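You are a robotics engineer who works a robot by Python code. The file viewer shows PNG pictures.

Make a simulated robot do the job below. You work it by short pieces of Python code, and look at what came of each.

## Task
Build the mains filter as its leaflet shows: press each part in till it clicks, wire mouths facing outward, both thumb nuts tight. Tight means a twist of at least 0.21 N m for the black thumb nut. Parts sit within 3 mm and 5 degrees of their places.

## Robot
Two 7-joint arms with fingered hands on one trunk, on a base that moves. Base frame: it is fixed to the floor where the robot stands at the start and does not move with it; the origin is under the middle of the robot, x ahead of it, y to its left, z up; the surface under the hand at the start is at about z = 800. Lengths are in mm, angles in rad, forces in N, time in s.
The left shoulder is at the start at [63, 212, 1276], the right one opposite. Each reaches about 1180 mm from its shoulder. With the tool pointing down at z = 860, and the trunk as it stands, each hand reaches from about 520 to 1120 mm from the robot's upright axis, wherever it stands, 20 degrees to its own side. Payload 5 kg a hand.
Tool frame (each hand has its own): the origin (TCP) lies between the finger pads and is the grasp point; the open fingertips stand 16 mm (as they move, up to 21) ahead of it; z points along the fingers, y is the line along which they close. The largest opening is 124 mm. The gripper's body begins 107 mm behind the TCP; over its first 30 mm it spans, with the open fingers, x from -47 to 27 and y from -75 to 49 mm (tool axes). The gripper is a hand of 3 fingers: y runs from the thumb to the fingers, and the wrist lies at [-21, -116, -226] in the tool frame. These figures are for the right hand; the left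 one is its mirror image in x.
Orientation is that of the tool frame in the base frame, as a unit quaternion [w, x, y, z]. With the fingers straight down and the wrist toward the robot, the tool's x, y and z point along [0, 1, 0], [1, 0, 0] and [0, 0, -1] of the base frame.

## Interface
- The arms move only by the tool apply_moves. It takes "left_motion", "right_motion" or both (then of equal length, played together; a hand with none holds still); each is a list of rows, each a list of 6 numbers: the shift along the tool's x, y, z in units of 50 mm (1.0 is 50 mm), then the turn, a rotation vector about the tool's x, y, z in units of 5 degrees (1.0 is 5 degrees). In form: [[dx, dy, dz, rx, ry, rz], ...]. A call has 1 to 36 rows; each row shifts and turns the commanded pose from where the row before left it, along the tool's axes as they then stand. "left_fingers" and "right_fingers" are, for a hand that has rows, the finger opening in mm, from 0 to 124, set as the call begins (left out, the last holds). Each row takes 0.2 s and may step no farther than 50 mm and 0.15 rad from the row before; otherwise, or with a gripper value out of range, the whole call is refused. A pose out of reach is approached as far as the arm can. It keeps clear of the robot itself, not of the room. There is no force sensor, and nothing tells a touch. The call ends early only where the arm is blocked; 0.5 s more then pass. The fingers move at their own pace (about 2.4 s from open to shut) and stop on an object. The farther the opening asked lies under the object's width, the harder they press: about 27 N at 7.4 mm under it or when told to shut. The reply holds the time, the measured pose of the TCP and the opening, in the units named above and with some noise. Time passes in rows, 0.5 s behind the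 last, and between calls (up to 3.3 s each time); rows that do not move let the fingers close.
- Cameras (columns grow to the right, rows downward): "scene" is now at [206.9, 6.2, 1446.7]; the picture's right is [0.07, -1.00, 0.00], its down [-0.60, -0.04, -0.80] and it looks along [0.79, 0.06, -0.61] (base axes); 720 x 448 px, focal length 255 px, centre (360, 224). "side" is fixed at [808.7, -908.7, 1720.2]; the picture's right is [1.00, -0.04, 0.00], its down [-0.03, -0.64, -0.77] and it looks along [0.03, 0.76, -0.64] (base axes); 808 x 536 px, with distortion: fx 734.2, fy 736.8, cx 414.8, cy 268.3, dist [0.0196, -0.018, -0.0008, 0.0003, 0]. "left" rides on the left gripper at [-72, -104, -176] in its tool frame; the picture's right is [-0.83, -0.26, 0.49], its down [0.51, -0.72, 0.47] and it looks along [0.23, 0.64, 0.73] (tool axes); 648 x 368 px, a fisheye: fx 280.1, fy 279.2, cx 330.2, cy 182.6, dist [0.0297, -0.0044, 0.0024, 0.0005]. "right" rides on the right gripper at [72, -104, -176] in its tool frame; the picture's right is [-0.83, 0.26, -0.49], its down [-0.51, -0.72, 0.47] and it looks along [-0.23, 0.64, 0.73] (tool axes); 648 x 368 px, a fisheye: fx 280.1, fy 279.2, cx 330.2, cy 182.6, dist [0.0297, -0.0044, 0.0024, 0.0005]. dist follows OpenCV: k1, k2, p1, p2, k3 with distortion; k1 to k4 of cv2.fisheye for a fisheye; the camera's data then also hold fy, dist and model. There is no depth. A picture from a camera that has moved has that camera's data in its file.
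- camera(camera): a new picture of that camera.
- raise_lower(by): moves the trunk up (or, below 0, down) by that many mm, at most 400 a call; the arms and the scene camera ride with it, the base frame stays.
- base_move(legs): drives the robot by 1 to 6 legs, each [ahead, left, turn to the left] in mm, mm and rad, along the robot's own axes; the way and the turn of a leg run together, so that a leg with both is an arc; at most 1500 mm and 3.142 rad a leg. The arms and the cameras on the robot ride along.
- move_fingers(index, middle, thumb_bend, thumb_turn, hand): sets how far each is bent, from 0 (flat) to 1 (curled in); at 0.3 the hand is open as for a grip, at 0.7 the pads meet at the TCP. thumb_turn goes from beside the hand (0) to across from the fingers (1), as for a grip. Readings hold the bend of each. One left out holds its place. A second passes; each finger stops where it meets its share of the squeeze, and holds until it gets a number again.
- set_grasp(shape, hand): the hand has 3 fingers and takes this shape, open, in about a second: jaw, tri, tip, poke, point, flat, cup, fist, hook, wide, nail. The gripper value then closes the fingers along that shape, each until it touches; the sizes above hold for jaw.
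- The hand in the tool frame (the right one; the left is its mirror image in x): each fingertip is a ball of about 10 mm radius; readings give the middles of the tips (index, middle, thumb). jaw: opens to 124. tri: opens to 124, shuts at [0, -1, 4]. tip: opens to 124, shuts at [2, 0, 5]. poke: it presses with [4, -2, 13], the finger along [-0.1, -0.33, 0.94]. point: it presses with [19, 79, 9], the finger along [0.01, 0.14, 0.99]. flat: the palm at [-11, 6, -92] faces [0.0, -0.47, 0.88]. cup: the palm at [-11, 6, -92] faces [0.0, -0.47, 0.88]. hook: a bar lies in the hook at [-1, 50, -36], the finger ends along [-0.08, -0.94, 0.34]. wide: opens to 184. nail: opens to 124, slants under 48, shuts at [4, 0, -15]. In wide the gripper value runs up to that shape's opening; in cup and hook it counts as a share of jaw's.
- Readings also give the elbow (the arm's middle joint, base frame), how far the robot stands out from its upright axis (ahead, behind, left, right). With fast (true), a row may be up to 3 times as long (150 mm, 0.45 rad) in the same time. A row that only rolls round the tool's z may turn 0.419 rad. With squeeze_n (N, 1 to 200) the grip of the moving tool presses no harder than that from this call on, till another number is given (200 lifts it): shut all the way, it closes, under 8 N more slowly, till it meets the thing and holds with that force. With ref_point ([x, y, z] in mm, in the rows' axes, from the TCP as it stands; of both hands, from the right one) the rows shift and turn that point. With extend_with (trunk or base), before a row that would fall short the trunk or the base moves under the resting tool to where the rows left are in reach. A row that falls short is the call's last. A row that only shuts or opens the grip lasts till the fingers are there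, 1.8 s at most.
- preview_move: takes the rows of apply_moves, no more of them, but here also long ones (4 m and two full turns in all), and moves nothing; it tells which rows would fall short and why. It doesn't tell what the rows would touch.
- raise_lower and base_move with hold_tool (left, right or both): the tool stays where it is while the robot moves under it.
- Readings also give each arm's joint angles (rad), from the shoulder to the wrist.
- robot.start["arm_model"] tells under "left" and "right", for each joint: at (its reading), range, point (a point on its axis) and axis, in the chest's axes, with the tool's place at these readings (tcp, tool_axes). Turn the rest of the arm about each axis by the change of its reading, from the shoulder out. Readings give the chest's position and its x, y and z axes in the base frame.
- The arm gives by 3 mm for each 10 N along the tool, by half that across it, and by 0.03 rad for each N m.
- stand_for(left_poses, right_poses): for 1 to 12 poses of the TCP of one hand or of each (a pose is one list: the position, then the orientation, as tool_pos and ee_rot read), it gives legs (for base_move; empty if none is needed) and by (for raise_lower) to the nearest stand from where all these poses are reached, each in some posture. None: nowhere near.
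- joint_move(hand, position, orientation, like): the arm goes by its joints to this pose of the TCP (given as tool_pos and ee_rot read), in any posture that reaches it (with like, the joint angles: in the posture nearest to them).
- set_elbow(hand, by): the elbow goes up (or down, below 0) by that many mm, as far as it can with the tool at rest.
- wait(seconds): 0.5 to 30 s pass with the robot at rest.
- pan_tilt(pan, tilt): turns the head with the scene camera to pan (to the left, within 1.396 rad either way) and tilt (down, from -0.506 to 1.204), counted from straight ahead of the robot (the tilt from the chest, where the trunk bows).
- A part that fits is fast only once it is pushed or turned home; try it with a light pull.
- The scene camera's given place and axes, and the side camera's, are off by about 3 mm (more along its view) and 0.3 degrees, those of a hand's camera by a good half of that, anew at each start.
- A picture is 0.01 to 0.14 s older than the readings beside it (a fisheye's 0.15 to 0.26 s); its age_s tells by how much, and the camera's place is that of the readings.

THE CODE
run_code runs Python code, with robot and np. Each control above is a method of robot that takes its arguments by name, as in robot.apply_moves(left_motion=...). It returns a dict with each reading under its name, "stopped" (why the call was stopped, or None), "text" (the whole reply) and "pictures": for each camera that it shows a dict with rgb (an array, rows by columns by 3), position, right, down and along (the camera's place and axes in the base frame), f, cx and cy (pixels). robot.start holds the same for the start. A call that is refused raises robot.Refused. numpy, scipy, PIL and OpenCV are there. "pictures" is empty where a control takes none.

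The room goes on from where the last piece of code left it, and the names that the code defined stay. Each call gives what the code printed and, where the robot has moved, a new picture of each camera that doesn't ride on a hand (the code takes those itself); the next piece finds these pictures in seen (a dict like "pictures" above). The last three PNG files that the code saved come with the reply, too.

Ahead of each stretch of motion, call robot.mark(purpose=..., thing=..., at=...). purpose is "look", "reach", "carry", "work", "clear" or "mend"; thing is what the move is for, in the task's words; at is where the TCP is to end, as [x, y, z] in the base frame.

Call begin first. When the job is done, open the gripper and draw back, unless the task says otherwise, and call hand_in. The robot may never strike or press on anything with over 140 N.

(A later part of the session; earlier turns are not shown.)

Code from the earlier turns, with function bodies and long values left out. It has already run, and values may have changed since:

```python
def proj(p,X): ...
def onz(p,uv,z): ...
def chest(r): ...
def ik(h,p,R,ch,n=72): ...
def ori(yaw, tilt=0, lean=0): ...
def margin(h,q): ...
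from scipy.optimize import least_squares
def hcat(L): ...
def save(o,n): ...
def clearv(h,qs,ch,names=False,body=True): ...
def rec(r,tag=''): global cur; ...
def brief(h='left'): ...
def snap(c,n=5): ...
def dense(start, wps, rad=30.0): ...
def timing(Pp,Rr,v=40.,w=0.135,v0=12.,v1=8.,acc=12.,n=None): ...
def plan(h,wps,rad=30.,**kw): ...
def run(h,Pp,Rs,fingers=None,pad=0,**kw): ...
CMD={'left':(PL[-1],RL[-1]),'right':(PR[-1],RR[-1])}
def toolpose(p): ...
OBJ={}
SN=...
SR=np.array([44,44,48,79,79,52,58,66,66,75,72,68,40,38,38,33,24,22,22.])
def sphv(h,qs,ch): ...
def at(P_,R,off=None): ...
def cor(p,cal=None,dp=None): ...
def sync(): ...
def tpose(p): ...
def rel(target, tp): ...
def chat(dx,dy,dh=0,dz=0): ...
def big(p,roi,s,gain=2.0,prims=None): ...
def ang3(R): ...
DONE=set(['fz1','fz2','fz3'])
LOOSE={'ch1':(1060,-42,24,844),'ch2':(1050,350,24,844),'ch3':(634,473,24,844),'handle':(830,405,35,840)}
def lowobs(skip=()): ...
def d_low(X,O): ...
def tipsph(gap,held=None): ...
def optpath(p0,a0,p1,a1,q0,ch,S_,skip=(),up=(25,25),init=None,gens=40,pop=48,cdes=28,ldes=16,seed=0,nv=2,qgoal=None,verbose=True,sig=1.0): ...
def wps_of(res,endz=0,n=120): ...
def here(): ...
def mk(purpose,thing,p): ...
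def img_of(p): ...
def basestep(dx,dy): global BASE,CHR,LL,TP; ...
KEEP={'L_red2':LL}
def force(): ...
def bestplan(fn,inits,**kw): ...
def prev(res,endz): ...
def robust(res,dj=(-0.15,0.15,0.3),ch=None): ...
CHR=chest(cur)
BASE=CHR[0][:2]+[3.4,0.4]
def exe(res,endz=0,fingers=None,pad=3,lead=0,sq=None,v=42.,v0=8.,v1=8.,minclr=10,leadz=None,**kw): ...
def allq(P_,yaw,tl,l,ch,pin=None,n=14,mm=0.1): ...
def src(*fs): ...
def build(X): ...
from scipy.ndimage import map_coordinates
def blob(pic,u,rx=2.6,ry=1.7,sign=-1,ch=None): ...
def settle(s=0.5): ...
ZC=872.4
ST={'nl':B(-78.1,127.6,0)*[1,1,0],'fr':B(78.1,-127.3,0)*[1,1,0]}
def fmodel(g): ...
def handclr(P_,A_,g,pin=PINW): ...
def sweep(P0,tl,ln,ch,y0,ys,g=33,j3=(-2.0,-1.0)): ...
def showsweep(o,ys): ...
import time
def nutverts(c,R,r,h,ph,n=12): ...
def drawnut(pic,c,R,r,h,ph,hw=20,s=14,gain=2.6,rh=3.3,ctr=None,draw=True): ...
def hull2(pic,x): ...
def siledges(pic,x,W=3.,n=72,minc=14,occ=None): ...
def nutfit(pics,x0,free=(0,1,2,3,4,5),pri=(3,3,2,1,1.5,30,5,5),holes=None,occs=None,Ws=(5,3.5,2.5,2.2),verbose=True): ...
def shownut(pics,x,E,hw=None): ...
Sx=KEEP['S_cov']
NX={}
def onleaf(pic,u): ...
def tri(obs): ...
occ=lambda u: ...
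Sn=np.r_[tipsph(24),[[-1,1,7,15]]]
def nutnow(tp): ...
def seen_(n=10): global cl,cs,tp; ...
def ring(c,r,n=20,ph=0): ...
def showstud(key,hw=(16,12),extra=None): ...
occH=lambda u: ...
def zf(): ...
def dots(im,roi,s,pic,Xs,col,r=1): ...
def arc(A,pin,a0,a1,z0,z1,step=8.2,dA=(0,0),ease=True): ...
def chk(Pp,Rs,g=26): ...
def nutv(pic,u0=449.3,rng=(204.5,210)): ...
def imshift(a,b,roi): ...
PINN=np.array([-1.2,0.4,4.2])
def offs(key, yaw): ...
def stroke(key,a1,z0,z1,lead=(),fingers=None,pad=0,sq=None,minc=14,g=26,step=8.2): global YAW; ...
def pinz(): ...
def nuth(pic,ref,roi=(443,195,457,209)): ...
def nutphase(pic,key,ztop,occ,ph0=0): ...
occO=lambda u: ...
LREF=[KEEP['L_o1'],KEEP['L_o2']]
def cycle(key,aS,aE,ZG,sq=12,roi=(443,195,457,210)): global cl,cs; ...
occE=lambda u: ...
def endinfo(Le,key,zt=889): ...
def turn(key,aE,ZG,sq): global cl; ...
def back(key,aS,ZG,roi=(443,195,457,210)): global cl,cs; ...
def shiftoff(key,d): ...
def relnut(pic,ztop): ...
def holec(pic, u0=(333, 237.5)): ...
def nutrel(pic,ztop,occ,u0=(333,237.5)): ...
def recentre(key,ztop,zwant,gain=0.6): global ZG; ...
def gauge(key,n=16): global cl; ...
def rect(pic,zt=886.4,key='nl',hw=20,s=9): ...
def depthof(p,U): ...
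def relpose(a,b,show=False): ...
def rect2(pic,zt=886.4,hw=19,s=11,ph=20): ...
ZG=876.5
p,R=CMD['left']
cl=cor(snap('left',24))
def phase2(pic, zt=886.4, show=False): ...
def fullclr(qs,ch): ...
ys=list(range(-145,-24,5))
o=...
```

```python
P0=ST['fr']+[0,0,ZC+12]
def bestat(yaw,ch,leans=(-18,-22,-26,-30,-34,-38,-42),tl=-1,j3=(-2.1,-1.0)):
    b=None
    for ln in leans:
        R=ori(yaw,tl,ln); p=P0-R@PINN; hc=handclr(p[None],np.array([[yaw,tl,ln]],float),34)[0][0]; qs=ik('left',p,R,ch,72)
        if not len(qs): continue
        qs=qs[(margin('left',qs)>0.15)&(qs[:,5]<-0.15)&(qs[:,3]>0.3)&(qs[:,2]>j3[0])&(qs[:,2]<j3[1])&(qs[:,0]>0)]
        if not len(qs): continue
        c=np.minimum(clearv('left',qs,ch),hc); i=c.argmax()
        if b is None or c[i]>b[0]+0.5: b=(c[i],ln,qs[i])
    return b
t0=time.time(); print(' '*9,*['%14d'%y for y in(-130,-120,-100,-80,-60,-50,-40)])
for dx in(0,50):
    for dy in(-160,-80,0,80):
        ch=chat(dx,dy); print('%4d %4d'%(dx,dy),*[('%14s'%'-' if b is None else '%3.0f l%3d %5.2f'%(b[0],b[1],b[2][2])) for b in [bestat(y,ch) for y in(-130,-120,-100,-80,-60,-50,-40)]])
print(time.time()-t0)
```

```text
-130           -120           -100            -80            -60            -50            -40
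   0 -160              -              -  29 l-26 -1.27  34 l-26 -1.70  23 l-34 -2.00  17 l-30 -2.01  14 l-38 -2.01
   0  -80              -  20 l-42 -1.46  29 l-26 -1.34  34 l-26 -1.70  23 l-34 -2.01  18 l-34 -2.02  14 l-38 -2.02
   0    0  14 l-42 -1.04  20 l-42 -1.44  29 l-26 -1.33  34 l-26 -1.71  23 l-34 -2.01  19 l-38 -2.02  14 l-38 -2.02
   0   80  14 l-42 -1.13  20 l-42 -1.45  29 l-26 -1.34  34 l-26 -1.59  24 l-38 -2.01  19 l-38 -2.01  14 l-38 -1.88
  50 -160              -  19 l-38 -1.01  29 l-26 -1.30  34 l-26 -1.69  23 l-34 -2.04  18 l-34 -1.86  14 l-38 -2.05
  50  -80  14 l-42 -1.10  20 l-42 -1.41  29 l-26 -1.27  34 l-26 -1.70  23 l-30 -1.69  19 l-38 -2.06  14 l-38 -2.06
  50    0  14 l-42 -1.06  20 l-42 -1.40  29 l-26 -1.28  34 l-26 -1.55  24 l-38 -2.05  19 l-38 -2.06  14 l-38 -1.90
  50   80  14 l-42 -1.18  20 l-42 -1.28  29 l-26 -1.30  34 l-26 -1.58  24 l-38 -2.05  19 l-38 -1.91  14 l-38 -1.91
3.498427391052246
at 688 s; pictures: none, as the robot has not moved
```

```python
ch=chat(0,0)
for ln in(-26,-36):
  for j3 in(-1.2,-1.6,-2.0):
    print('lean',ln,'J3',j3)
    for yaw in(-125,-110,-90,-70,-60,-50,-40):
        R=ori(yaw,-1,ln); p=P0-R@PINN; qs=ik('left',p,R,ch,360)
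        if len(qs): qs=qs[(qs[:,5]<0)&(qs[:,3]>0.1)&(qs[:,0]>0)]
        if not len(qs): print('  ',yaw,'-'); continue
        i=np.abs(qs[:,2]-j3).argmin(); c,nm=clearv('left',qs[i:i+1],ch,True); print('  ',yaw,qs[i],'%.0f'%c[0],nm[0],'f %.0f'%handclr(p[None],np.array([[yaw,-1,ln]],float),34)[0][0])
```

```text
lean -26 J3 -1.2
   -125 [ 1.28  0.66 -1.2   0.69  2.06 -1.49 -2.47] -11 wrist/Bwall f 12
   -110 [ 1.22  0.78 -1.19  0.92  2.09 -1.23 -2.2 ] 27 palm/Bwall f 23
   -90 [ 1.17  0.89 -1.21  1.16  2.01 -0.89 -1.82] 13 bulge/leaflet f 34
   -70 [ 1.12  0.95 -1.2   1.34  1.67 -0.64 -1.25] -1 bulge/leaflet f 28
   -60 [ 1.1   0.96 -1.19  1.41  1.39 -0.59 -0.87] -5 bulge/leaflet f 22
   -50 [ 1.09  0.95 -1.19  1.47  1.08 -0.6  -0.46] -7 bulge/leaflet f 17
   -40 [ 1.09  0.94 -1.21  1.51  0.82 -0.66 -0.1 ] -9 bulge/leaflet f 12
lean -26 J3 -1.6
   -125 [ 1.41  0.68 -1.59  0.69  2.38 -1.4  -2.54] -12 wrist/Bwall f 12
   -110 [ 1.41  0.8  -1.61  0.92  2.41 -1.12 -2.3 ] 27 palm/Bwall f 23
   -90 [ 1.39  0.91 -1.6   1.16  2.3  -0.77 -1.93] 40 pip/Bwall f 34
   -70 [ 1.37  0.97 -1.6   1.34  1.91 -0.49 -1.31] 27 pip/Bwall f 28
   -60 [ 1.36  0.98 -1.6   1.41  1.53 -0.42 -0.83] 21 pip/Bwall f 22
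   -50 [ 1.36  0.98 -1.61  1.47  1.12 -0.44 -0.3 ] 15 pip/Bwall f 17
   -40 [ 1.37  0.97 -1.61  1.51  0.82 -0.54  0.11] 9 pip/Bwall f 12
lean -26 J3 -2.0
   -125 [ 1.55  0.66 -1.99  0.69  2.71 -1.33 -2.64] -15 wrist/Bwall f 12
   -110 [ 1.58  0.77 -2.    0.92  2.73 -1.04 -2.43] 23 wrist/Bwall f 23
   -90 [ 1.6   0.88 -1.99  1.16  2.65 -0.68 -2.11] 40 pip/Bwall f 34
   -70 [ 1.62  0.94 -2.    1.34  2.27 -0.35 -1.51] 27 pip/Bwall f 28
   -60 [ 1.63  0.95 -2.01  1.41  1.75 -0.26 -0.86] 21 pip/Bwall f 22
   -50 [ 1.61  0.95 -1.99  1.47  1.11 -0.3  -0.11] 15 pip/Bwall f 17
   -40 [ 1.62  0.93 -1.99  1.51  0.76 -0.42  0.36] 9 pip/Bwall f 12
lean -36 J3 -1.2
   -125 [ 1.23  0.74 -1.2   0.79  2.2  -1.37 -2.6 ] 18 wrist/Bwall f 16
   -110 [ 1.16  0.86 -1.19  1.03  2.21 -1.08 -2.35] 9 bulge/leaflet f 25
   -90 [ 1.11  0.95 -1.21  1.27  2.06 -0.7  -1.95] -11 bulge/leaflet f 34
   -70 [ 1.07  0.99 -1.21  1.45  1.5  -0.46 -1.18] -18 bulge/leaflet f 29
   -60 [ 1.05  0.98 -1.19  1.51  1.05 -0.47 -0.66] -24 bulge/leaflet f 24
   -50 [ 1.05  0.97 -1.21  1.55  0.7  -0.55 -0.22] -26 bulge/leaflet f 18
   -40 [ 1.05  0.94 -1.2   1.57  0.49 -0.69  0.07] -28 bulge/leaflet f 14
lean -36 J3 -1.6
   -125 [ 1.39  0.76 -1.6   0.79  2.51 -1.29 -2.69] 15 wrist/Bwall f 16
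   -110 [ 1.37  0.88 -1.59  1.03  2.51 -0.98 -2.47] 34 bulge/leaflet f 25
   -90 [ 1.35  0.98 -1.61  1.27  2.38 -0.58 -2.1 ] 17 bulge/leaflet f 34
   -70 [ 1.34  1.01 -1.61  1.45  1.66 -0.3  -1.18] 5 bulge/leaflet f 29
   -60 [ 1.32  1.01 -1.59  1.51  1.02 -0.33 -0.45] 0 bulge/leaflet f 24
   -50 [ 1.32  1.   -1.6   1.55  0.62 -0.45  0.05] -1 bulge/leaflet f 18
   -40 [ 1.33  0.97 -1.61  1.57  0.44 -0.61  0.34] -1 bulge/leaflet f 14
lean -36 J3 -2.0
   -125 [ 1.54  0.73 -2.    0.79  2.84 -1.23 -2.81] 12 wrist/Bwall f 16
   -110 [ 1.56  0.85 -1.99  1.03  2.84 -0.91 -2.62] 47 palm/Bwall f 25
   -90 [ 1.59  0.94 -2.01  1.27  2.78 -0.5  -2.35] 42 bulge/leaflet f 34
   -70 [ 1.6   0.98 -2.01  1.45  2.01 -0.15 -1.37] 28 bulge/leaflet f 29
   -60 [ 1.6   0.97 -2.01  1.51  0.78 -0.19 -0.03] 26 bulge/leaflet f 24
   -50 [ 1.59  0.96 -1.99  1.55  0.45 -0.36  0.41] 20 pip/Bwall f 18
   -40 [ 1.59  0.93 -1.99  1.57  0.36 -0.54  0.62] 13 pip/Bwall f 14
at 688 s; pictures: none, as the robot has not moved
```

```python
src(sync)
t,R_=toolpose(cl); print(t-CMD['left'][0]); p,R=CMD['left']; CMD['left']=(t+[1.5,-0.8,-1.2],R); cur['cmd']=CMD['left']; tp=(t,R_)
x=NX['nut2']; print(x,phase2(KEEP['L_n1'],816.8) if 0 else '')
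LOOSE['nutA']=(*ST['nl'][:2],14,887); OBJ['nut2']['c']=np.r_[x[:2],811.5]; DONE.add('nut1'); LOOSE['nut2']=(x[0],x[1],14,817)
ch=chest(cur)
for yaw in(-66,-36,-6):
    print(yaw); allq(np.r_[x[:2],813],yaw,-1,-26,ch,pin=PINN,n=8)
```

```text
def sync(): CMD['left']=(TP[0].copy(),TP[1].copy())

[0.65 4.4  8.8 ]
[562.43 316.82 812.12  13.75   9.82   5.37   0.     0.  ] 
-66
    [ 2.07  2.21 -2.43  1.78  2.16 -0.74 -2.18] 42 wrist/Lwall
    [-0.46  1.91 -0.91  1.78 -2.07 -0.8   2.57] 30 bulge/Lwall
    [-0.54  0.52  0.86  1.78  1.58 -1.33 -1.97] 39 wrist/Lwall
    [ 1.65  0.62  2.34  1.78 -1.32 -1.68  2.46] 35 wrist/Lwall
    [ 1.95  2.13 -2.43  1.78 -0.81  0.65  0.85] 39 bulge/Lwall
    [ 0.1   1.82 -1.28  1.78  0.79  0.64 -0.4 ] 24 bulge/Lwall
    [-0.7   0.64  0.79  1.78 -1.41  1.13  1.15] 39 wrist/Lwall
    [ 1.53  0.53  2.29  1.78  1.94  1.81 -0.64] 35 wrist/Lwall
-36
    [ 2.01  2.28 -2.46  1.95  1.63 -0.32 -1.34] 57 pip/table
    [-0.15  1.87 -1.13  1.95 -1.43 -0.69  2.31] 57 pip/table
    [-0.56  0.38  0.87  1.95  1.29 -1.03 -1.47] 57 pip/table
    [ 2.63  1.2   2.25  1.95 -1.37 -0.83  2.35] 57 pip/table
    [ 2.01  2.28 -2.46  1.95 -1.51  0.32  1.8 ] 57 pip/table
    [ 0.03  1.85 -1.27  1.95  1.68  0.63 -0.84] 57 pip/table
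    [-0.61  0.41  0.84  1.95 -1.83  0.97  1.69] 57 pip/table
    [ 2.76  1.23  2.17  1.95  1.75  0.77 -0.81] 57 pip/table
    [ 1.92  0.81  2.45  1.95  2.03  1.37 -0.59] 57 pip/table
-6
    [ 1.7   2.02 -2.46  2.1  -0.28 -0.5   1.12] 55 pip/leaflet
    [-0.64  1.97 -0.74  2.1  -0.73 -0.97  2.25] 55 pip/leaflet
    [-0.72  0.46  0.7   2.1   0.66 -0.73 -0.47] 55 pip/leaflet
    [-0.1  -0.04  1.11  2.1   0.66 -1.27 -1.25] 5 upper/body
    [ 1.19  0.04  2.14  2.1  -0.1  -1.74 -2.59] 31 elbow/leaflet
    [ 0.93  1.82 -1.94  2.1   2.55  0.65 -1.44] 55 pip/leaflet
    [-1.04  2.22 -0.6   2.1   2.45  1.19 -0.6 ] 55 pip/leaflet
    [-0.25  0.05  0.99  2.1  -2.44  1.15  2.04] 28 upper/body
at 688 s; pictures: none, as the robot has not moved
```

```python
PN2=np.r_[x[:2],813]
for ln in(-26,-20):
  for yaw in(-66,-51,-36,-21,-6,24):
    R=ori(yaw,-1,ln); p=PN2-R@PINN; qs=ik('left',p,R,ch,360); qs=qs[(qs[:,5]<0)&(qs[:,3]>0.1)&(qs[:,0]>0.3)]; out=[]
    for j3 in(-1.7,-2.0,-2.3):
        i=np.abs(qs[:,2]-j3).argmin(); c,nm=clearv('left',qs[i:i+1],ch,True); out.append('%s %3.0f %-12s'%(qs[i,[2,4,5,6]],c[0],nm[0][:12]))
    print(ln,yaw,' | '.join(out))
```

```text
-26 -66 [-1.68 -2.61 -0.56  2.94]  23 bulge/Lwall  | [-1.76 -2.67 -0.54  2.99]  23 bulge/Lwall  | [-2.31  2.85 -0.52 -2.68]  28 bulge/Lwall 
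-26 -51 [-1.71 -2.13 -0.47  2.66]  43 bulge/Lwall  | [-1.99 -2.37 -0.37  2.84]  43 bulge/Lwall  | [-2.35  1.61 -0.95 -1.73]  57 pip/table   
-26 -36 [-1.72 -1.54 -0.46  2.28]  57 pip/table    | [-2.01 -1.61 -0.34  2.28]  57 pip/table    | [-2.3  -1.86 -0.15  2.41]  57 pip/table   
-26 -21 [-1.7  -1.02 -0.56  1.97]  56 pip/leaflet  | [-1.98 -0.98 -0.46  1.86]  56 pip/leaflet  | [-2.29 -0.8  -0.32  1.55]  56 pip/leaflet 
-26 -6 [-1.7  -0.64 -0.7   1.8 ]  55 pip/leaflet  | [-1.99 -0.59 -0.64  1.68]  55 pip/leaflet  | [-2.3  -0.47 -0.56  1.44]  55 pip/leaflet 
-26 24 [-1.68 -0.09 -1.04  1.74]  57 pip/table    | [-2.   -0.08 -1.04  1.67]  57 pip/table    | [-2.32 -0.07 -1.03  1.56]  57 pip/table   
-20 -66 [-2.2   2.86 -0.55 -2.58]  19 bulge/Lwall  | [-2.2   2.86 -0.55 -2.58]  19 bulge/Lwall  | [-2.29  2.67 -0.58 -2.44]  21 bulge/Lwall 
-20 -51 [-1.66 -2.4  -0.43  3.  ]  35 bulge/Lwall  | [-2.01 -2.8  -0.35 -2.96]  36 bulge/Lwall  | [-2.3   2.75 -0.36 -2.34]  42 bulge/Lwall 
-20 -36 [-1.7  -1.79 -0.37  2.6 ]  54 bulge/Lwall  | [-2.01 -2.02 -0.24  2.74]  55 bulge/Lwall  | [-2.33  2.76 -0.13 -2.18]  58 pip/table   
-20 -21 [-1.68 -1.16 -0.43  2.18]  57 pip/leaflet  | [-2.01 -1.09 -0.31  2.02]  57 pip/leaflet  | [-2.3  -0.66 -0.15  1.47]  57 pip/leaflet 
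-20 -6 [-1.68 -0.71 -0.57  1.94]  58 pip/leaflet  | [-2.01 -0.6  -0.49  1.75]  58 pip/leaflet  | [-2.29 -0.38 -0.41  1.4 ]  57 pip/leaflet 
-20 24 [-1.69 -0.13 -0.91  1.83]  58 pip/table    | [-1.99 -0.1  -0.9   1.73]  58 pip/table    | [-2.31 -0.06 -0.89  1.57]  58 pip/table
at 688 s; pictures: none, as the robot has not moved
```

```python
q,p0,a0,ch=here(); print(q,p0,a0); OPT={}; t0=time.time()
ini1=[np.r_[20,30,-20,70,40,0,10,0,0,60,60,0,10,5],np.r_[20,30,-10,60,50,15,15,0,20,50,60,10,15,10]]
for a1 in((-6.4,-1,-26),(-6.4,-1,-18),(-36.4,-1,-10)):
    p1=PN2-ori(*a1)@PINN; b=None
    for i,init in enumerate(ini1):
        r_=optpath(p0,a0,p1,a1,q,ch,tipsph(38),('nut2',),up=(25,40),init=init,gens=35,seed=i,verbose=False)
        if b is None or r_['cost']<b['cost']: b=r_
    print(a1,'leg1 cost %.0f clr %.0f low %.0f mg %.2f J6max %.2f'%(b['cost'],b['c'].min(),b['cl'][2:-2].min(),b['mg'].min(),b['qs'][:,5].max()),b['qs'][-1],time.time()-t0); OPT[a1]=b
```

```text
[ 1.44  0.81 -1.71  0.64  1.92 -1.85 -2.59] [935.45 274.5  887.42] [-140.   -1.   10.]
(-6.4, -1, -26) leg1 cost 1246 clr 27 low 15 mg 0.13 J6max -0.34 [ 1.37  1.89 -2.27  2.09 -0.49 -0.57  1.47] 19.773605823516846
(-6.4, -1, -18) leg1 cost 1252 clr 27 low 15 mg 0.13 J6max -0.32 [ 1.66  2.03 -2.39  2.05 -0.09 -0.33  1.05] 37.92824721336365
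(-36.4, -1, -10) leg1 cost 949 clr 26 low 15 mg 0.13 J6max -0.31 [ 1.58  1.96 -2.27  1.84  2.56 -0.31 -1.84] 54.79040503501892
at 688 s; pictures: none, as the robot has not moved
```

```python
for ln in(-8,-12,-16):
  for yaw in(-36,-21,-6):
    R=ori(yaw,-1,ln); p=PN2-R@PINN; qs=ik('left',p,R,ch,360); qs=qs[(qs[:,5]<0)&(qs[:,3]>0.1)&(qs[:,0]>0.3)]; out=[]
    for j3 in(-1.7,-2.0,-2.3):
        i=np.abs(qs[:,2]-j3).argmin(); c,nm=clearv('left',qs[i:i+1],ch,True); out.append('%s %3.0f %-12s'%(qs[i,[2,4,5,6]],c[0],nm[0][:12]))
    print(ln,yaw,' | '.join(out))
ys=list(range(-110,-49,5)); print(' '*9+' '.join('%4d'%y for y in ys))
for ln in(-8,-12,-16,-20):
    o=sweep(ST['fr']+[0,0,ZC+14],-1,ln,ch,-85,ys,j3=(-1.8,-1.5),g=26); print('ln %3d :'%ln,showsweep(o,ys))
```

```text
-8 -36 [-1.69 -2.6  -0.34 -2.76]  32 bulge/Lwall  | [-1.88 -2.84 -0.31 -2.55]  32 bulge/Lwall  | [-2.3   2.46 -0.36 -1.73]  38 bulge/Lwall 
-8 -21 [-1.71 -1.85 -0.26  2.99]  49 bulge/Lwall  | [-2.01 -2.23 -0.14 -3.  ]  50 bulge/Lwall  | [-2.3   2.22 -0.15 -1.29]  56 bulge/Lwall 
-8 -6 [-1.71 -1.07 -0.32  2.42]  59 pip/table    | [-1.99 -0.9  -0.22  2.17]  59 pip/table    | [-2.3   0.24 -0.13  0.88]  59 pip/table   
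-12 -36 [-1.81 -2.46 -0.29 -2.97]  40 bulge/Lwall  | [-2.   -2.79 -0.25 -2.68]  40 bulge/Lwall  | [-2.31  2.47 -0.29 -1.79]  47 bulge/Lwall 
-12 -21 [-1.69 -1.54 -0.3   2.64]  57 bulge/Lwall  | [-2.   -1.63 -0.17  2.65]  58 pip/leaflet  | [-2.3   1.87 -0.06 -0.99]  58 pip/leaflet 
-12 -6 [-1.71 -0.89 -0.39  2.2 ]  59 pip/table    | [-1.99 -0.73 -0.31  1.96]  59 pip/table    | [-2.3  -0.1  -0.21  1.18]  59 pip/table   
-16 -36 [-1.7  -2.04 -0.33  2.88]  47 bulge/Lwall  | [-2.06 -2.53 -0.21 -3.  ]  48 bulge/Lwall  | [-2.3   2.65 -0.19 -2.01]  54 bulge/Lwall 
-16 -21 [-1.71 -1.31 -0.35  2.37]  57 pip/leaflet  | [-1.99 -1.28 -0.24  2.26]  57 pip/leaflet  | [-2.3  -0.19 -0.05  1.03]  57 pip/leaflet 
-16 -6 [-1.7  -0.78 -0.48  2.05]  59 pip/table    | [-2.   -0.65 -0.4   1.83]  59 pip/table    | [-2.3  -0.26 -0.31  1.31]  59 pip/table   
         -110 -105 -100  -95  -90  -85  -80  -75  -70  -65  -60  -55  -50
ln  -8 : -39w -29w -18w  -7w   3p   7p  11p  14f  12f   9f   7f   5f   3f
ln -12 : -24w -13w  -2w   9p  13p  17p  20p  18f  15f  12f  10f   8f   6f
ln -16 :  -9w   3w  14p  18p  22p  26p  25f  22f  19f  16f  13f  11f   9f
ln -20 :   6w  18w  23p  27p  31p  32f  29f  25f  22f  20f  17f  14p  11p
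at 688 s; pictures: none, as the robot has not moved
```

```python
a1=(-36.4,-1,-12); p1=PN2-ori(*a1)@PINN
res=optpath(p0,a0,p1,a1,q,ch,tipsph(38),('nut2','nutA'),up=(25,40),init=OPT[(-36.4,-1,-10)]['x'],gens=35,sig=0.5,cdes=30)
print(res['Y'][::3].round(0)); print(res['c'].round(0)); print(res['qs'][::4]); robust(res,dj=(0.2,0.5)); prev(res,40)
aF=np.array([-80,-1,-12.]); pF=ST['fr']+[0,0,896.5-2.5]-ori(*aF)@PINN
r2=bestplan(lambda **kw:optpath(p1,a1,pF,aF,res['qs'][-1],ch,Sn,('nut2',),up=(25,16),gens=40,cdes=28,**kw),[np.r_[40,40,20,130,70,0,12,5,60,170,50,0,5,0]])
print(r2['qs'][::4])
```

```text
cost 975 len 488 zmax 915 | clr min 28 end 47 low 23 | margin 0.13 J6max -0.29 | qend [ 1.63  1.99 -2.31  1.86  2.47 -0.29 -1.79]
[[ 935.  275.  887. -140.   -1.   10.]
 [ 926.  281.  915. -138.    0.   10.]
 [ 884.  309.  908. -129.    6.    8.]
 [ 824.  344.  893. -117.   12.    5.]
 [ 762.  369.  881. -105.   18.    3.]
 [ 712.  372.  875.  -95.   21.    1.]
 [ 673.  359.  876.  -87.   20.   -1.]
 [ 642.  340.  878.  -79.   17.   -3.]
 [ 615.  324.  878.  -68.   12.   -5.]
 [ 591.  317.  875.  -55.    7.   -8.]
 [ 573.  316.  869.  -44.    2.  -10.]
 [ 563.  317.  861.  -37.   -1.  -12.]]
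[29. 30. 34. 45. 62. 73. 73. 61. 49. 40. 34. 30. 29. 29. 29. 28. 28. 29. 29. 29. 29. 31. 31. 31. 31. 31. 32. 33. 35. 38. 41. 43. 46. 48. 48. 47.]
[[ 1.44  0.79 -1.71  0.61  1.92 -1.86 -2.6 ]
 [ 1.47  0.94 -1.69  0.82  1.94 -1.8  -2.46]
 [ 1.43  1.21 -1.67  1.13  1.96 -1.54 -2.23]
 [ 1.37  1.44 -1.69  1.39  1.93 -1.25 -2.  ]
 [ 1.33  1.59 -1.72  1.57  1.91 -1.07 -1.81]
 [ 1.31  1.71 -1.75  1.7   1.96 -0.94 -1.69]
 [ 1.31  1.82 -1.81  1.79  2.1  -0.77 -1.64]
 [ 1.36  1.93 -1.95  1.87  2.28 -0.53 -1.66]
 [ 1.47  2.02 -2.11  1.91  2.41 -0.35 -1.7 ]]
0.2 [29. 30. 34. 45. 62. 63. 65. 61. 49. 40. 34. 30. 29. 29. 29. 28. 28. 29. 30. 29. 30. 31. 31. 31. 31. 31. 32. 33. 34. 36. 38. 40. 43. 44. 45. 47.]
0.5 [30. 30. 34. 46. 48. 46. 51. 56. 49. 40. 34. 30. 29. 29. 29. 28. 28. 29. 30. 30. 30. 31. 32. 32. 32. 32. 33. 34. 34. 36. 38. 40. 43. 44. 45. 47.]
18 every row is in reach
left fingertips at the last pose, as now bent (base frame): [[584.0, 301.0, 851.0], [556.0, 321.0, 914.0], [537.0, 338.0, 852.0]]
cost 926 len 735 zmax 948 | clr min 21 end 21 low 13 | margin 0.26 J6max -0.29 | qend [ 1.47  0.85 -1.68  1.07  2.27 -0.88 -1.61]
[[ 562.  317.  817.  -36.   -1.  -12.]
 [ 588.  323.  853.  -37.   -1.  -12.]
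 [ 676.  337.  868.  -40.    1.  -11.]
 [ 778.  337.  887.  -46.    2.  -10.]
 [ 855.  305.  914.  -54.    1.   -7.]
 [ 915.  246.  938.  -64.    1.   -6.]
 [ 979.  171.  948.  -72.   -0.   -6.]
 [1052.   95.  939.  -77.   -1.   -9.]
 [1104.   44.  922.  -80.   -1.  -12.]]
c [47. 48. 47. 45. 42. 38. 34. 28. 26. 24. 22. 22. 22. 24. 27. 28. 30. 36. 45. 34. 27. 26. 33. 43. 55. 69. 83. 85. 73. 59. 46. 36. 28. 23. 21. 21.]
low [-12.  13.  17.  21.  24.  28.  31.  35.  39.  43.  48.  53.  58.  65.  71.  59.  46.  35.  32.  29.  34.  43.  51.  50.  39.  31.  27.  27.  32.  41.  36.
  25.  17.  13.   9.  -7.]
[[ 1.63  1.99 -2.31  1.86  2.47 -0.29 -1.79]
 [ 1.49  1.97 -2.13  1.88  2.43 -0.32 -1.69]
 [ 1.4   1.81 -1.96  1.76  2.37 -0.39 -1.54]
 [ 1.41  1.64 -1.83  1.59  2.3  -0.56 -1.44]
 [ 1.46  1.49 -1.78  1.48  2.27 -0.74 -1.44]
 [ 1.51  1.36 -1.74  1.41  2.26 -0.87 -1.46]
 [ 1.53  1.21 -1.73  1.35  2.25 -0.93 -1.48]
 [ 1.53  1.03 -1.71  1.24  2.25 -0.91 -1.52]
 [ 1.5   0.89 -1.69  1.12  2.26 -0.89 -1.57]]
at 688 s; pictures: scene, side
```

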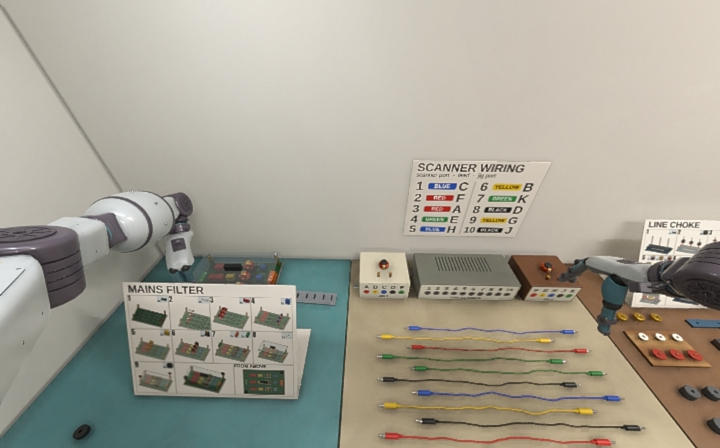

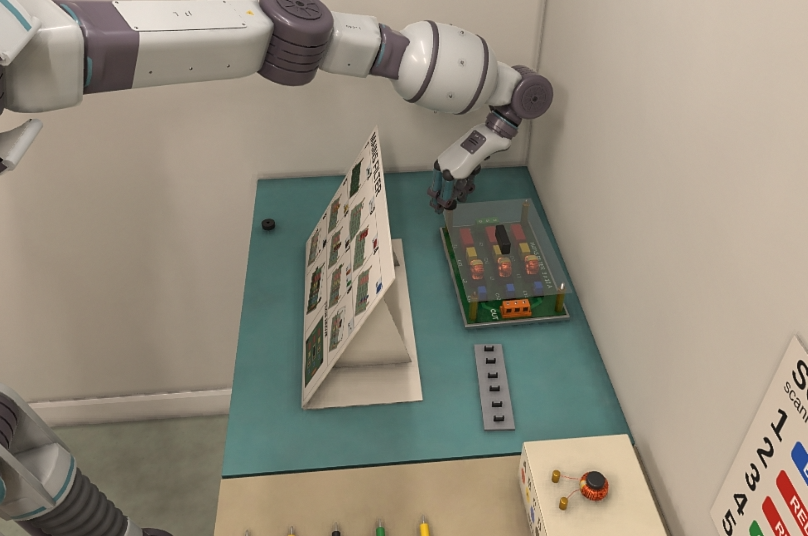

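```python
mk('reach','thumb nut',res['p1'])
r=exe(res,endz=40,pad=4,v=40); YAW=-36
cl=cor(snap('left',12)); cs=cor(snap('side',12)); tp=tpose(cl); print(tp[0],ang3(tp[1]),CMD['left'][0]); KEEP['L_n2']=cl; KEEP['S_n2']=cs
x=NX['nut2']; u=proj(cl,x[:3]+[0,0,4.9])[0]; hl=blob(cl,u,3.4,3.4); print(u,hl,tri([(cl,hl),(Sx,(267.4,222.0))]),tri([(cl,hl),(KEEP['L_n1'],(450.3,344.8))]))
xn,E=nutfit([cl,Sx],np.r_[x[:2],811.3,13.65,9.8,5,0,0],free=(0,1,2,5),holes=[hl,None])
save(hcat([shownut([cl,Sx],xn,E),big(cs,(432,186,470,218),16,gain=2.0)]),'a.png')
```

```text
rows 18 minclr 29 bulge/Lwall margin 0.14 dq 0.16 pred [ 1.49  2.02 -2.14  1.91  2.44 -0.31 -1.73]
t 692.7 stop None | left [560.5, 317.6, 855.9] gap 40.0 q [ 1.52  2.03 -2.17  1.91  2.41 -0.31 -1.71] E [137.2, 311.6, 1392.6] clr 49 bulge/Lwall chest [304.9, -341.3, 1375.2]
[560.09 316.37 857.11] [-36.57  -0.89 -12.27] [562.22 317.35 857.35]
[356.67 247.43] [357.45 247.66] (array([561.7 , 316.82, 817.18]), [array([561.4, 316.7]), array([561.8, 317.2])]) (array([562.54, 316.88, 815.71]), [array([562.6, 316.8]), array([562.5, 316.9])])
nut [561.88 316.83 811.72  13.65   9.8    2.65   0.     0.  ] sd [0.16 0.09 0.2  1.85] cost 8.1 [64, 34]
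at 693 s; pictures: scene, side, a.png
```

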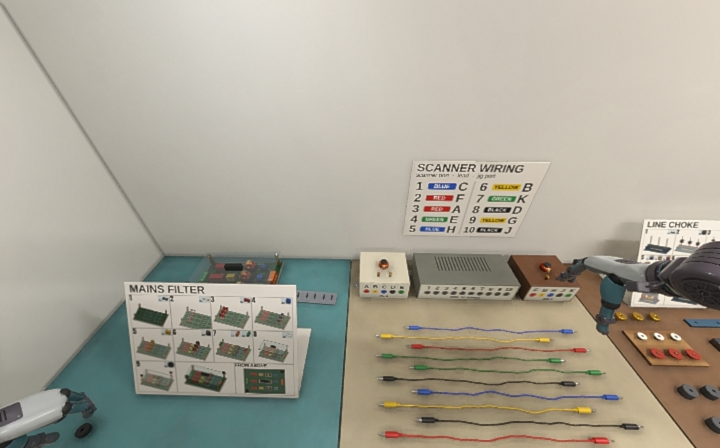

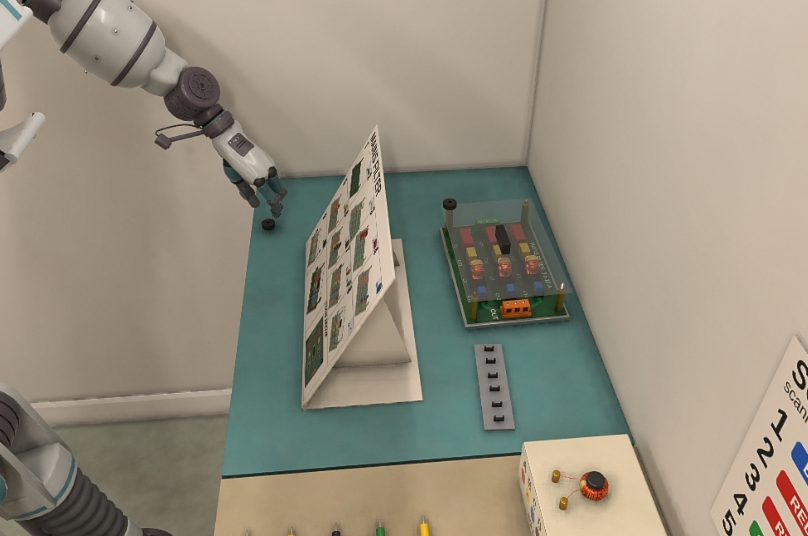

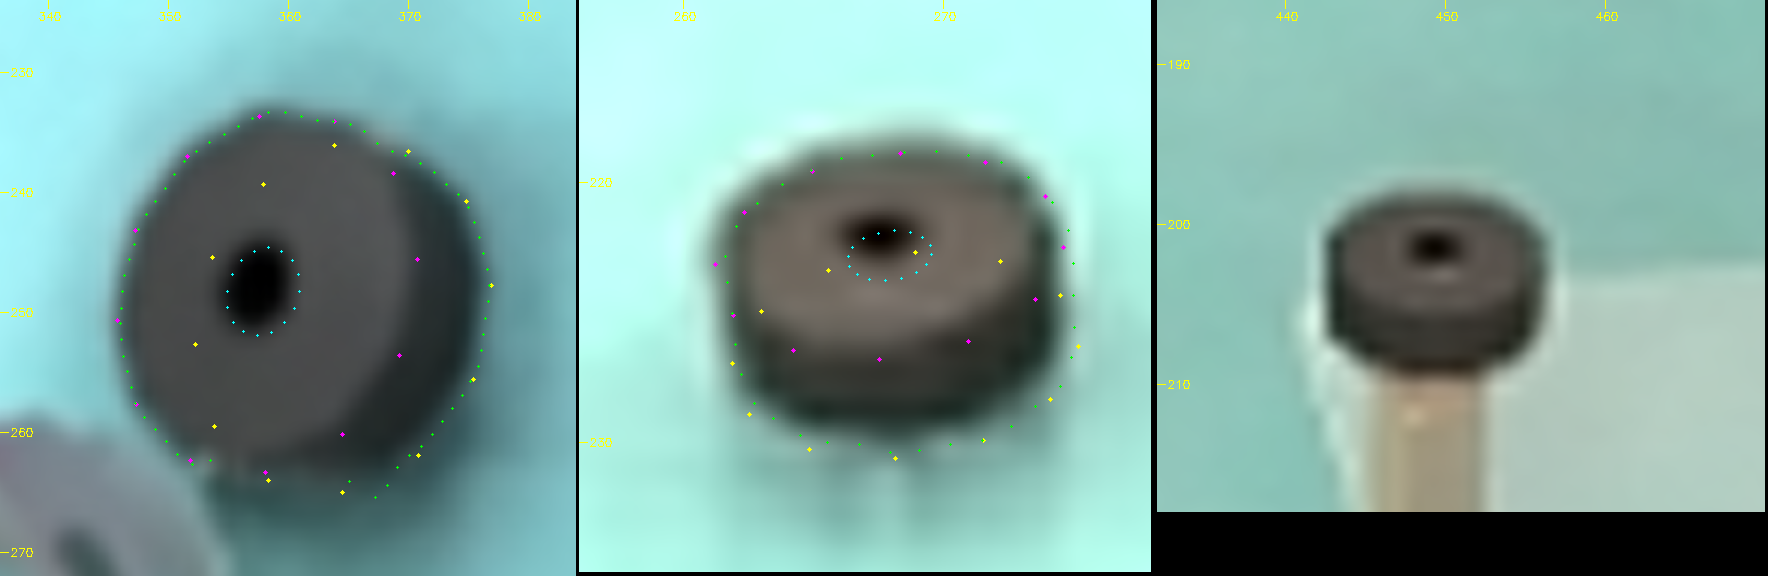

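```python
brief(); print(xn,CMD['left'][0])
g=at(np.r_[xn[:2],813.6],ori(-37.2,-0.9,-12),PINN); FREE=(tp[0]-CMD['left'][0])[2]; print(g[0],FREE)
t=rel(g,tp); Pp,Rs=plan('left',[(t[0]+[0,0,22],t[1]),t],8,v=12,v0=6,v1=2,acc=5); c,m=chk(Pp,Rs,38); assert c>15 and m>0.1
mk('reach','thumb nut',g[0])
r=run('left',Pp,Rs,pad=3); brief(); YAW=-37
cl=cor(snap('left',12)); cs=cor(snap('side',10)); tp=tpose(cl); T=np.array(cur['left_fingertips']); print(tp[0],ang3(tp[1]),'force',force()); print(tp[0]+T[::2]@tp[1].T)
hl=blob(cl,proj(cl,xn[:3]+[0,0,4.9])[0],3.6,3.6); Xn=onz(cl,hl[None],816.4)[0]; print(hl,Xn,'pin-nut',tp[0]+tp[1]@PINN-Xn,tri([(cl,hl),(Sx,(267.4,222.0))]))
save(hcat([big(cl,(295,195,370,280),8,gain=2.2),big(cs,(248,200,290,240),16,gain=2.0)]),'a.png')
```

```text
t 692.7 stop None | left [560.5, 317.6, 855.9] gap 40.0 q [ 1.52  2.03 -2.17  1.91  2.41 -0.31 -1.71] E [137.2, 311.6, 1392.6] clr 49 bulge/Lwall chest [304.9, -341.3, 1375.2]
[561.88 316.83 811.72  13.65   9.8    2.65   0.     0.  ] [562.22 317.35 857.35]
[561.69 317.35 817.95] -0.24268423618161705
rows 5 clr 44 bulge/Lwall fingers 55 margin 0.25 [ 1.64  1.99 -2.31  1.85  2.45 -0.31 -1.78]
t 694.4 stop None | left [561.8, 318.5, 816.9] gap 39.9 q [ 1.66  2.   -2.33  1.84  2.44 -0.31 -1.78] E [147.8, 315.4, 1358.9] clr 45 bulge/Lwall chest [305.0, -341.4, 1375.2]
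[561.16 317.46 818.18] [-37.11  -1.19 -11.86] force 0.7567023474950929
[[584.57 299.85 814.  ]
 [537.92 336.01 814.35]]
[329.86 237.04] [561.74 316.61 816.4 ] pin-nut [-0.38  0.3  -2.57] (array([561.63, 316.81, 817.02]), [array([561.1, 316.5]), array([561.8, 317.4])])
at 694 s; pictures: scene, side, a.png
```

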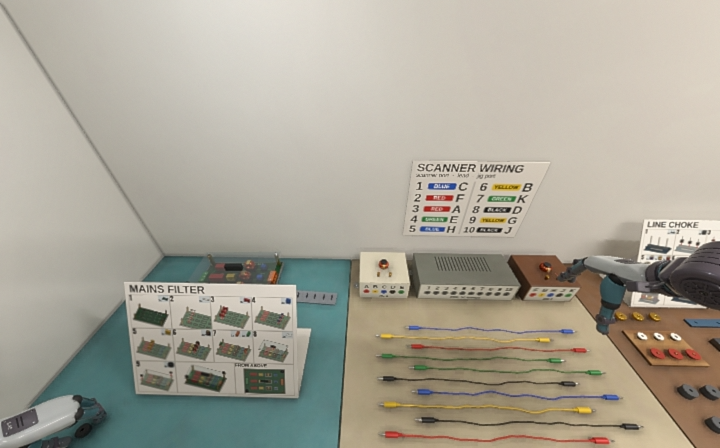

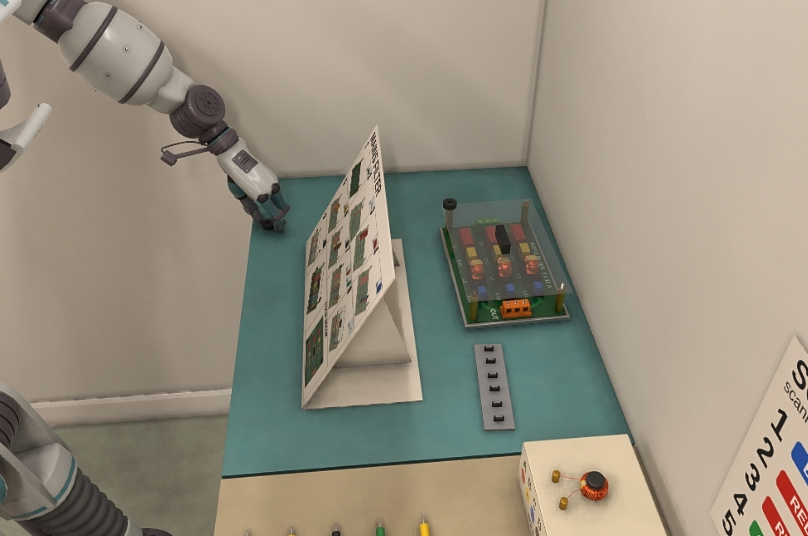

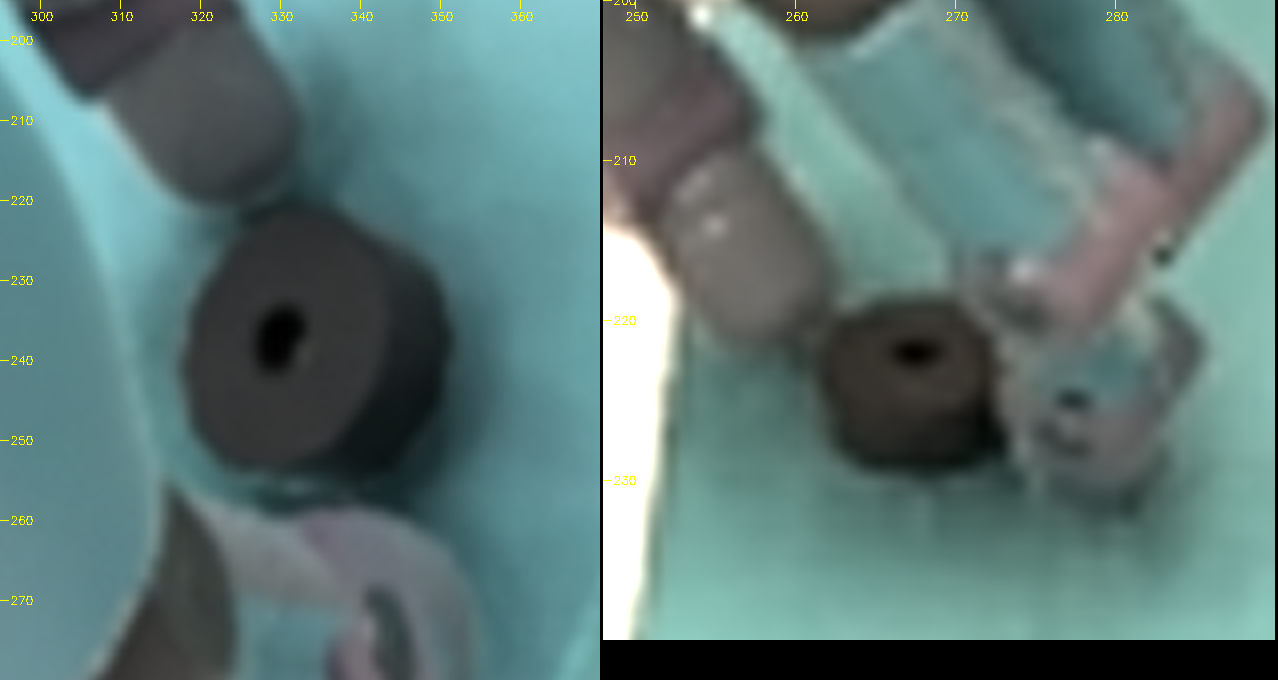

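```python
p,R=CMD['left']
r=run('left',[p+[0.2,-0.1,-0.7]],[R],fingers=10,pad=4,squeeze_n=10); brief(); print(cur['left_fingertips'])
cl=cor(snap('left',12)); cs=cor(snap('side',8)); tp=tpose(cl); print(tp[0],ang3(tp[1]),force())
hl=blob(cl,(330,236.5),3.4,3.6); top=onz(cl,hl[None],816.4)[0]; NH=(tp[1].T@(top-tp[0]),tp[1].T.copy()); print(hl,top,'nut top in tool',NH[0]); KEEP['L_n2g']=cl; hl0=hl
save(big(cl,(295,195,370,280),8,gain=2.4),'a.png')
q,p0,a0,ch=here(); aF=np.array([-80,a0[1],a0[2]]); pF=ST['fr']+[0,0,882+14.3]-ori(*aF)@NH[0]+[1.3,-1,0]; print(pF,aF)
res=optpath(p0,a0,pF,aF,q,ch,Sn,('nut2',),up=(25,16),init=r2['x'],gens=35,sig=0.5,cdes=30,ldes=20)
print(res['Y'][::3].round(0)); print(res['c'].round(0),res['cl'].round(0)); robust(res,dj=(0.25,-0.15)); prev(res,16)
```

```text
t 696.3 stop None | left [562.1, 319.5, 817.0] gap 25.0 q [ 1.66  1.99 -2.33  1.84  2.44 -0.31 -1.78] E [150.9, 320.7, 1360.1] clr 45 bulge/Lwall chest [304.7, -341.5, 1375.2]
[[-2.3, 19.8, 5.1], [12.3, -4.1, -71.1], [0.7, -21.9, 2.8]]
[560.99 318.94 817.92] [-37.07  -0.99 -12.02] 2.222335850168899
[329.96 237.83] [560.87 318.57 816.4 ] nut top in tool [-0.68  0.1   1.41]
[1113.1    34.99  897.82] [-80.    -1.01 -11.73]
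cost 951 len 740 zmax 949 | clr min 19 end 19 low 12 | margin 0.24 J6max -0.31 | qend [ 1.43  0.84 -1.63  1.05  2.24 -0.9  -1.6 ]
[[ 564.  318.  817.  -37.   -1.  -12.]
 [ 576.  321.  851.  -37.   -1.  -12.]
 [ 631.  332.  862.  -37.   -0.  -12.]
 [ 707.  341.  874.  -38.    1.  -11.]
 [ 780.  342.  889.  -41.    2.  -10.]
 [ 833.  325.  909.  -45.    2.   -9.]
 [ 873.  291.  929.  -52.    2.   -7.]
 [ 911.  244.  944.  -58.    2.   -6.]
 [ 961.  185.  949.  -66.    1.   -7.]
 [1022.  122.  943.  -72.    1.   -8.]
 [1078.   68.  931.  -77.   -0.  -10.]
 [1111.   37.  917.  -80.   -1.  -12.]]
[45. 45. 45. 43. 40. 37. 34. 28. 28. 26. 24. 25. 25. 27. 29. 29. 29. 30. 36. 40. 32. 28. 28. 34. 42. 53. 67. 81. 82. 65. 51. 38. 28. 21. 19. 19.] [-11.  14.  18.  22.  26.  30.  33.  37.  41.  45.  50.  55.  60.  67.  73.  62.  54.  43.  37.  37.  36.  40.  49.  54.  51.  39.  29.  24.  28.  37.  36.
  26.  17.  12.   9.  -7.]
0.25 [44. 42. 41. 40. 37. 35. 32. 28. 28. 26. 24. 25. 25. 27. 29. 29. 29. 30. 36. 40. 32. 27. 28. 34. 42. 53. 66. 69. 69. 67. 51. 38. 28. 21. 19. 19.]
-0.15 [45. 46. 45. 45. 44. 41. 35. 28. 28. 26. 24. 25. 25. 27. 29. 29. 29. 30. 36. 40. 32. 27. 28. 34. 42. 53. 66. 82. 84. 67. 51. 38. 28. 21. 19. 19.]
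20 every row is in reach
left fingertips at the last pose, as now bent (base frame): [[1114.0, 15.0, 908.0], [1108.0, 40.0, 984.0], [1109.0, 57.0, 910.0]]
at 696 s; pictures: scene, side, a.png
```

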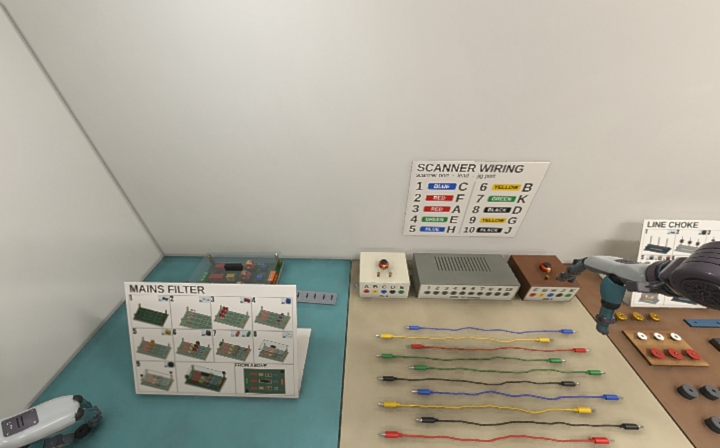

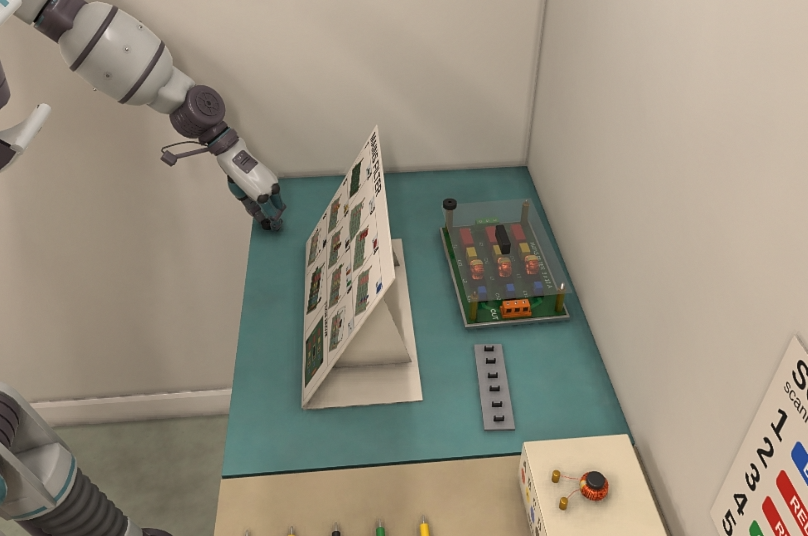

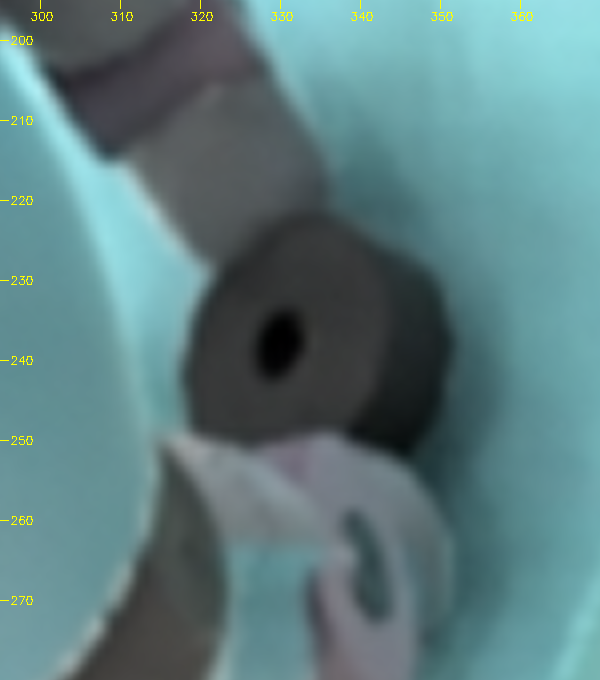

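```python
w=wps_of(res,16); i0=next(i for i,a in enumerate(w) if a[0][2]>p0[2]+30)
mk('carry','thumb nut',pF)
Pp,Rs=timing(*dense(CMD['left'],w[:i0+1],0),v=14,v0=4,v1=10,acc=8); print(Pp)
r=run('left',Pp,Rs,pad=0); brief(); print(cur['left_fingertips'])
cl=cor(snap('left',10)); tp=tpose(cl); hl=blob(cl,hl0,3.4,3.6); print(hl,hl0)
save(hcat([big(p_,(300,200,365,275),8,gain=2.4) for p_ in(KEEP['L_n2g'],cl)]),'a.png')
```

```text
[[564.03 318.22 825.32]
 [564.03 318.22 838.83]
 [570.18 319.64 848.54]]
t 697.4 stop None | left [569.1, 320.3, 846.8] gap 25.9 q [ 1.54  2.   -2.19  1.89  2.44 -0.32 -1.74] E [148.5, 316.2, 1380.6] clr 44 bulge/Lwall chest [306.6, -340.6, 1373.1]
[[-1.5, 21.4, 4.5], [11.7, -3.0, -69.7], [-0.4, -23.4, 3.5]]
[330.43 237.66] [329.96 237.83]
at 697 s; pictures: scene, side, a.png
```

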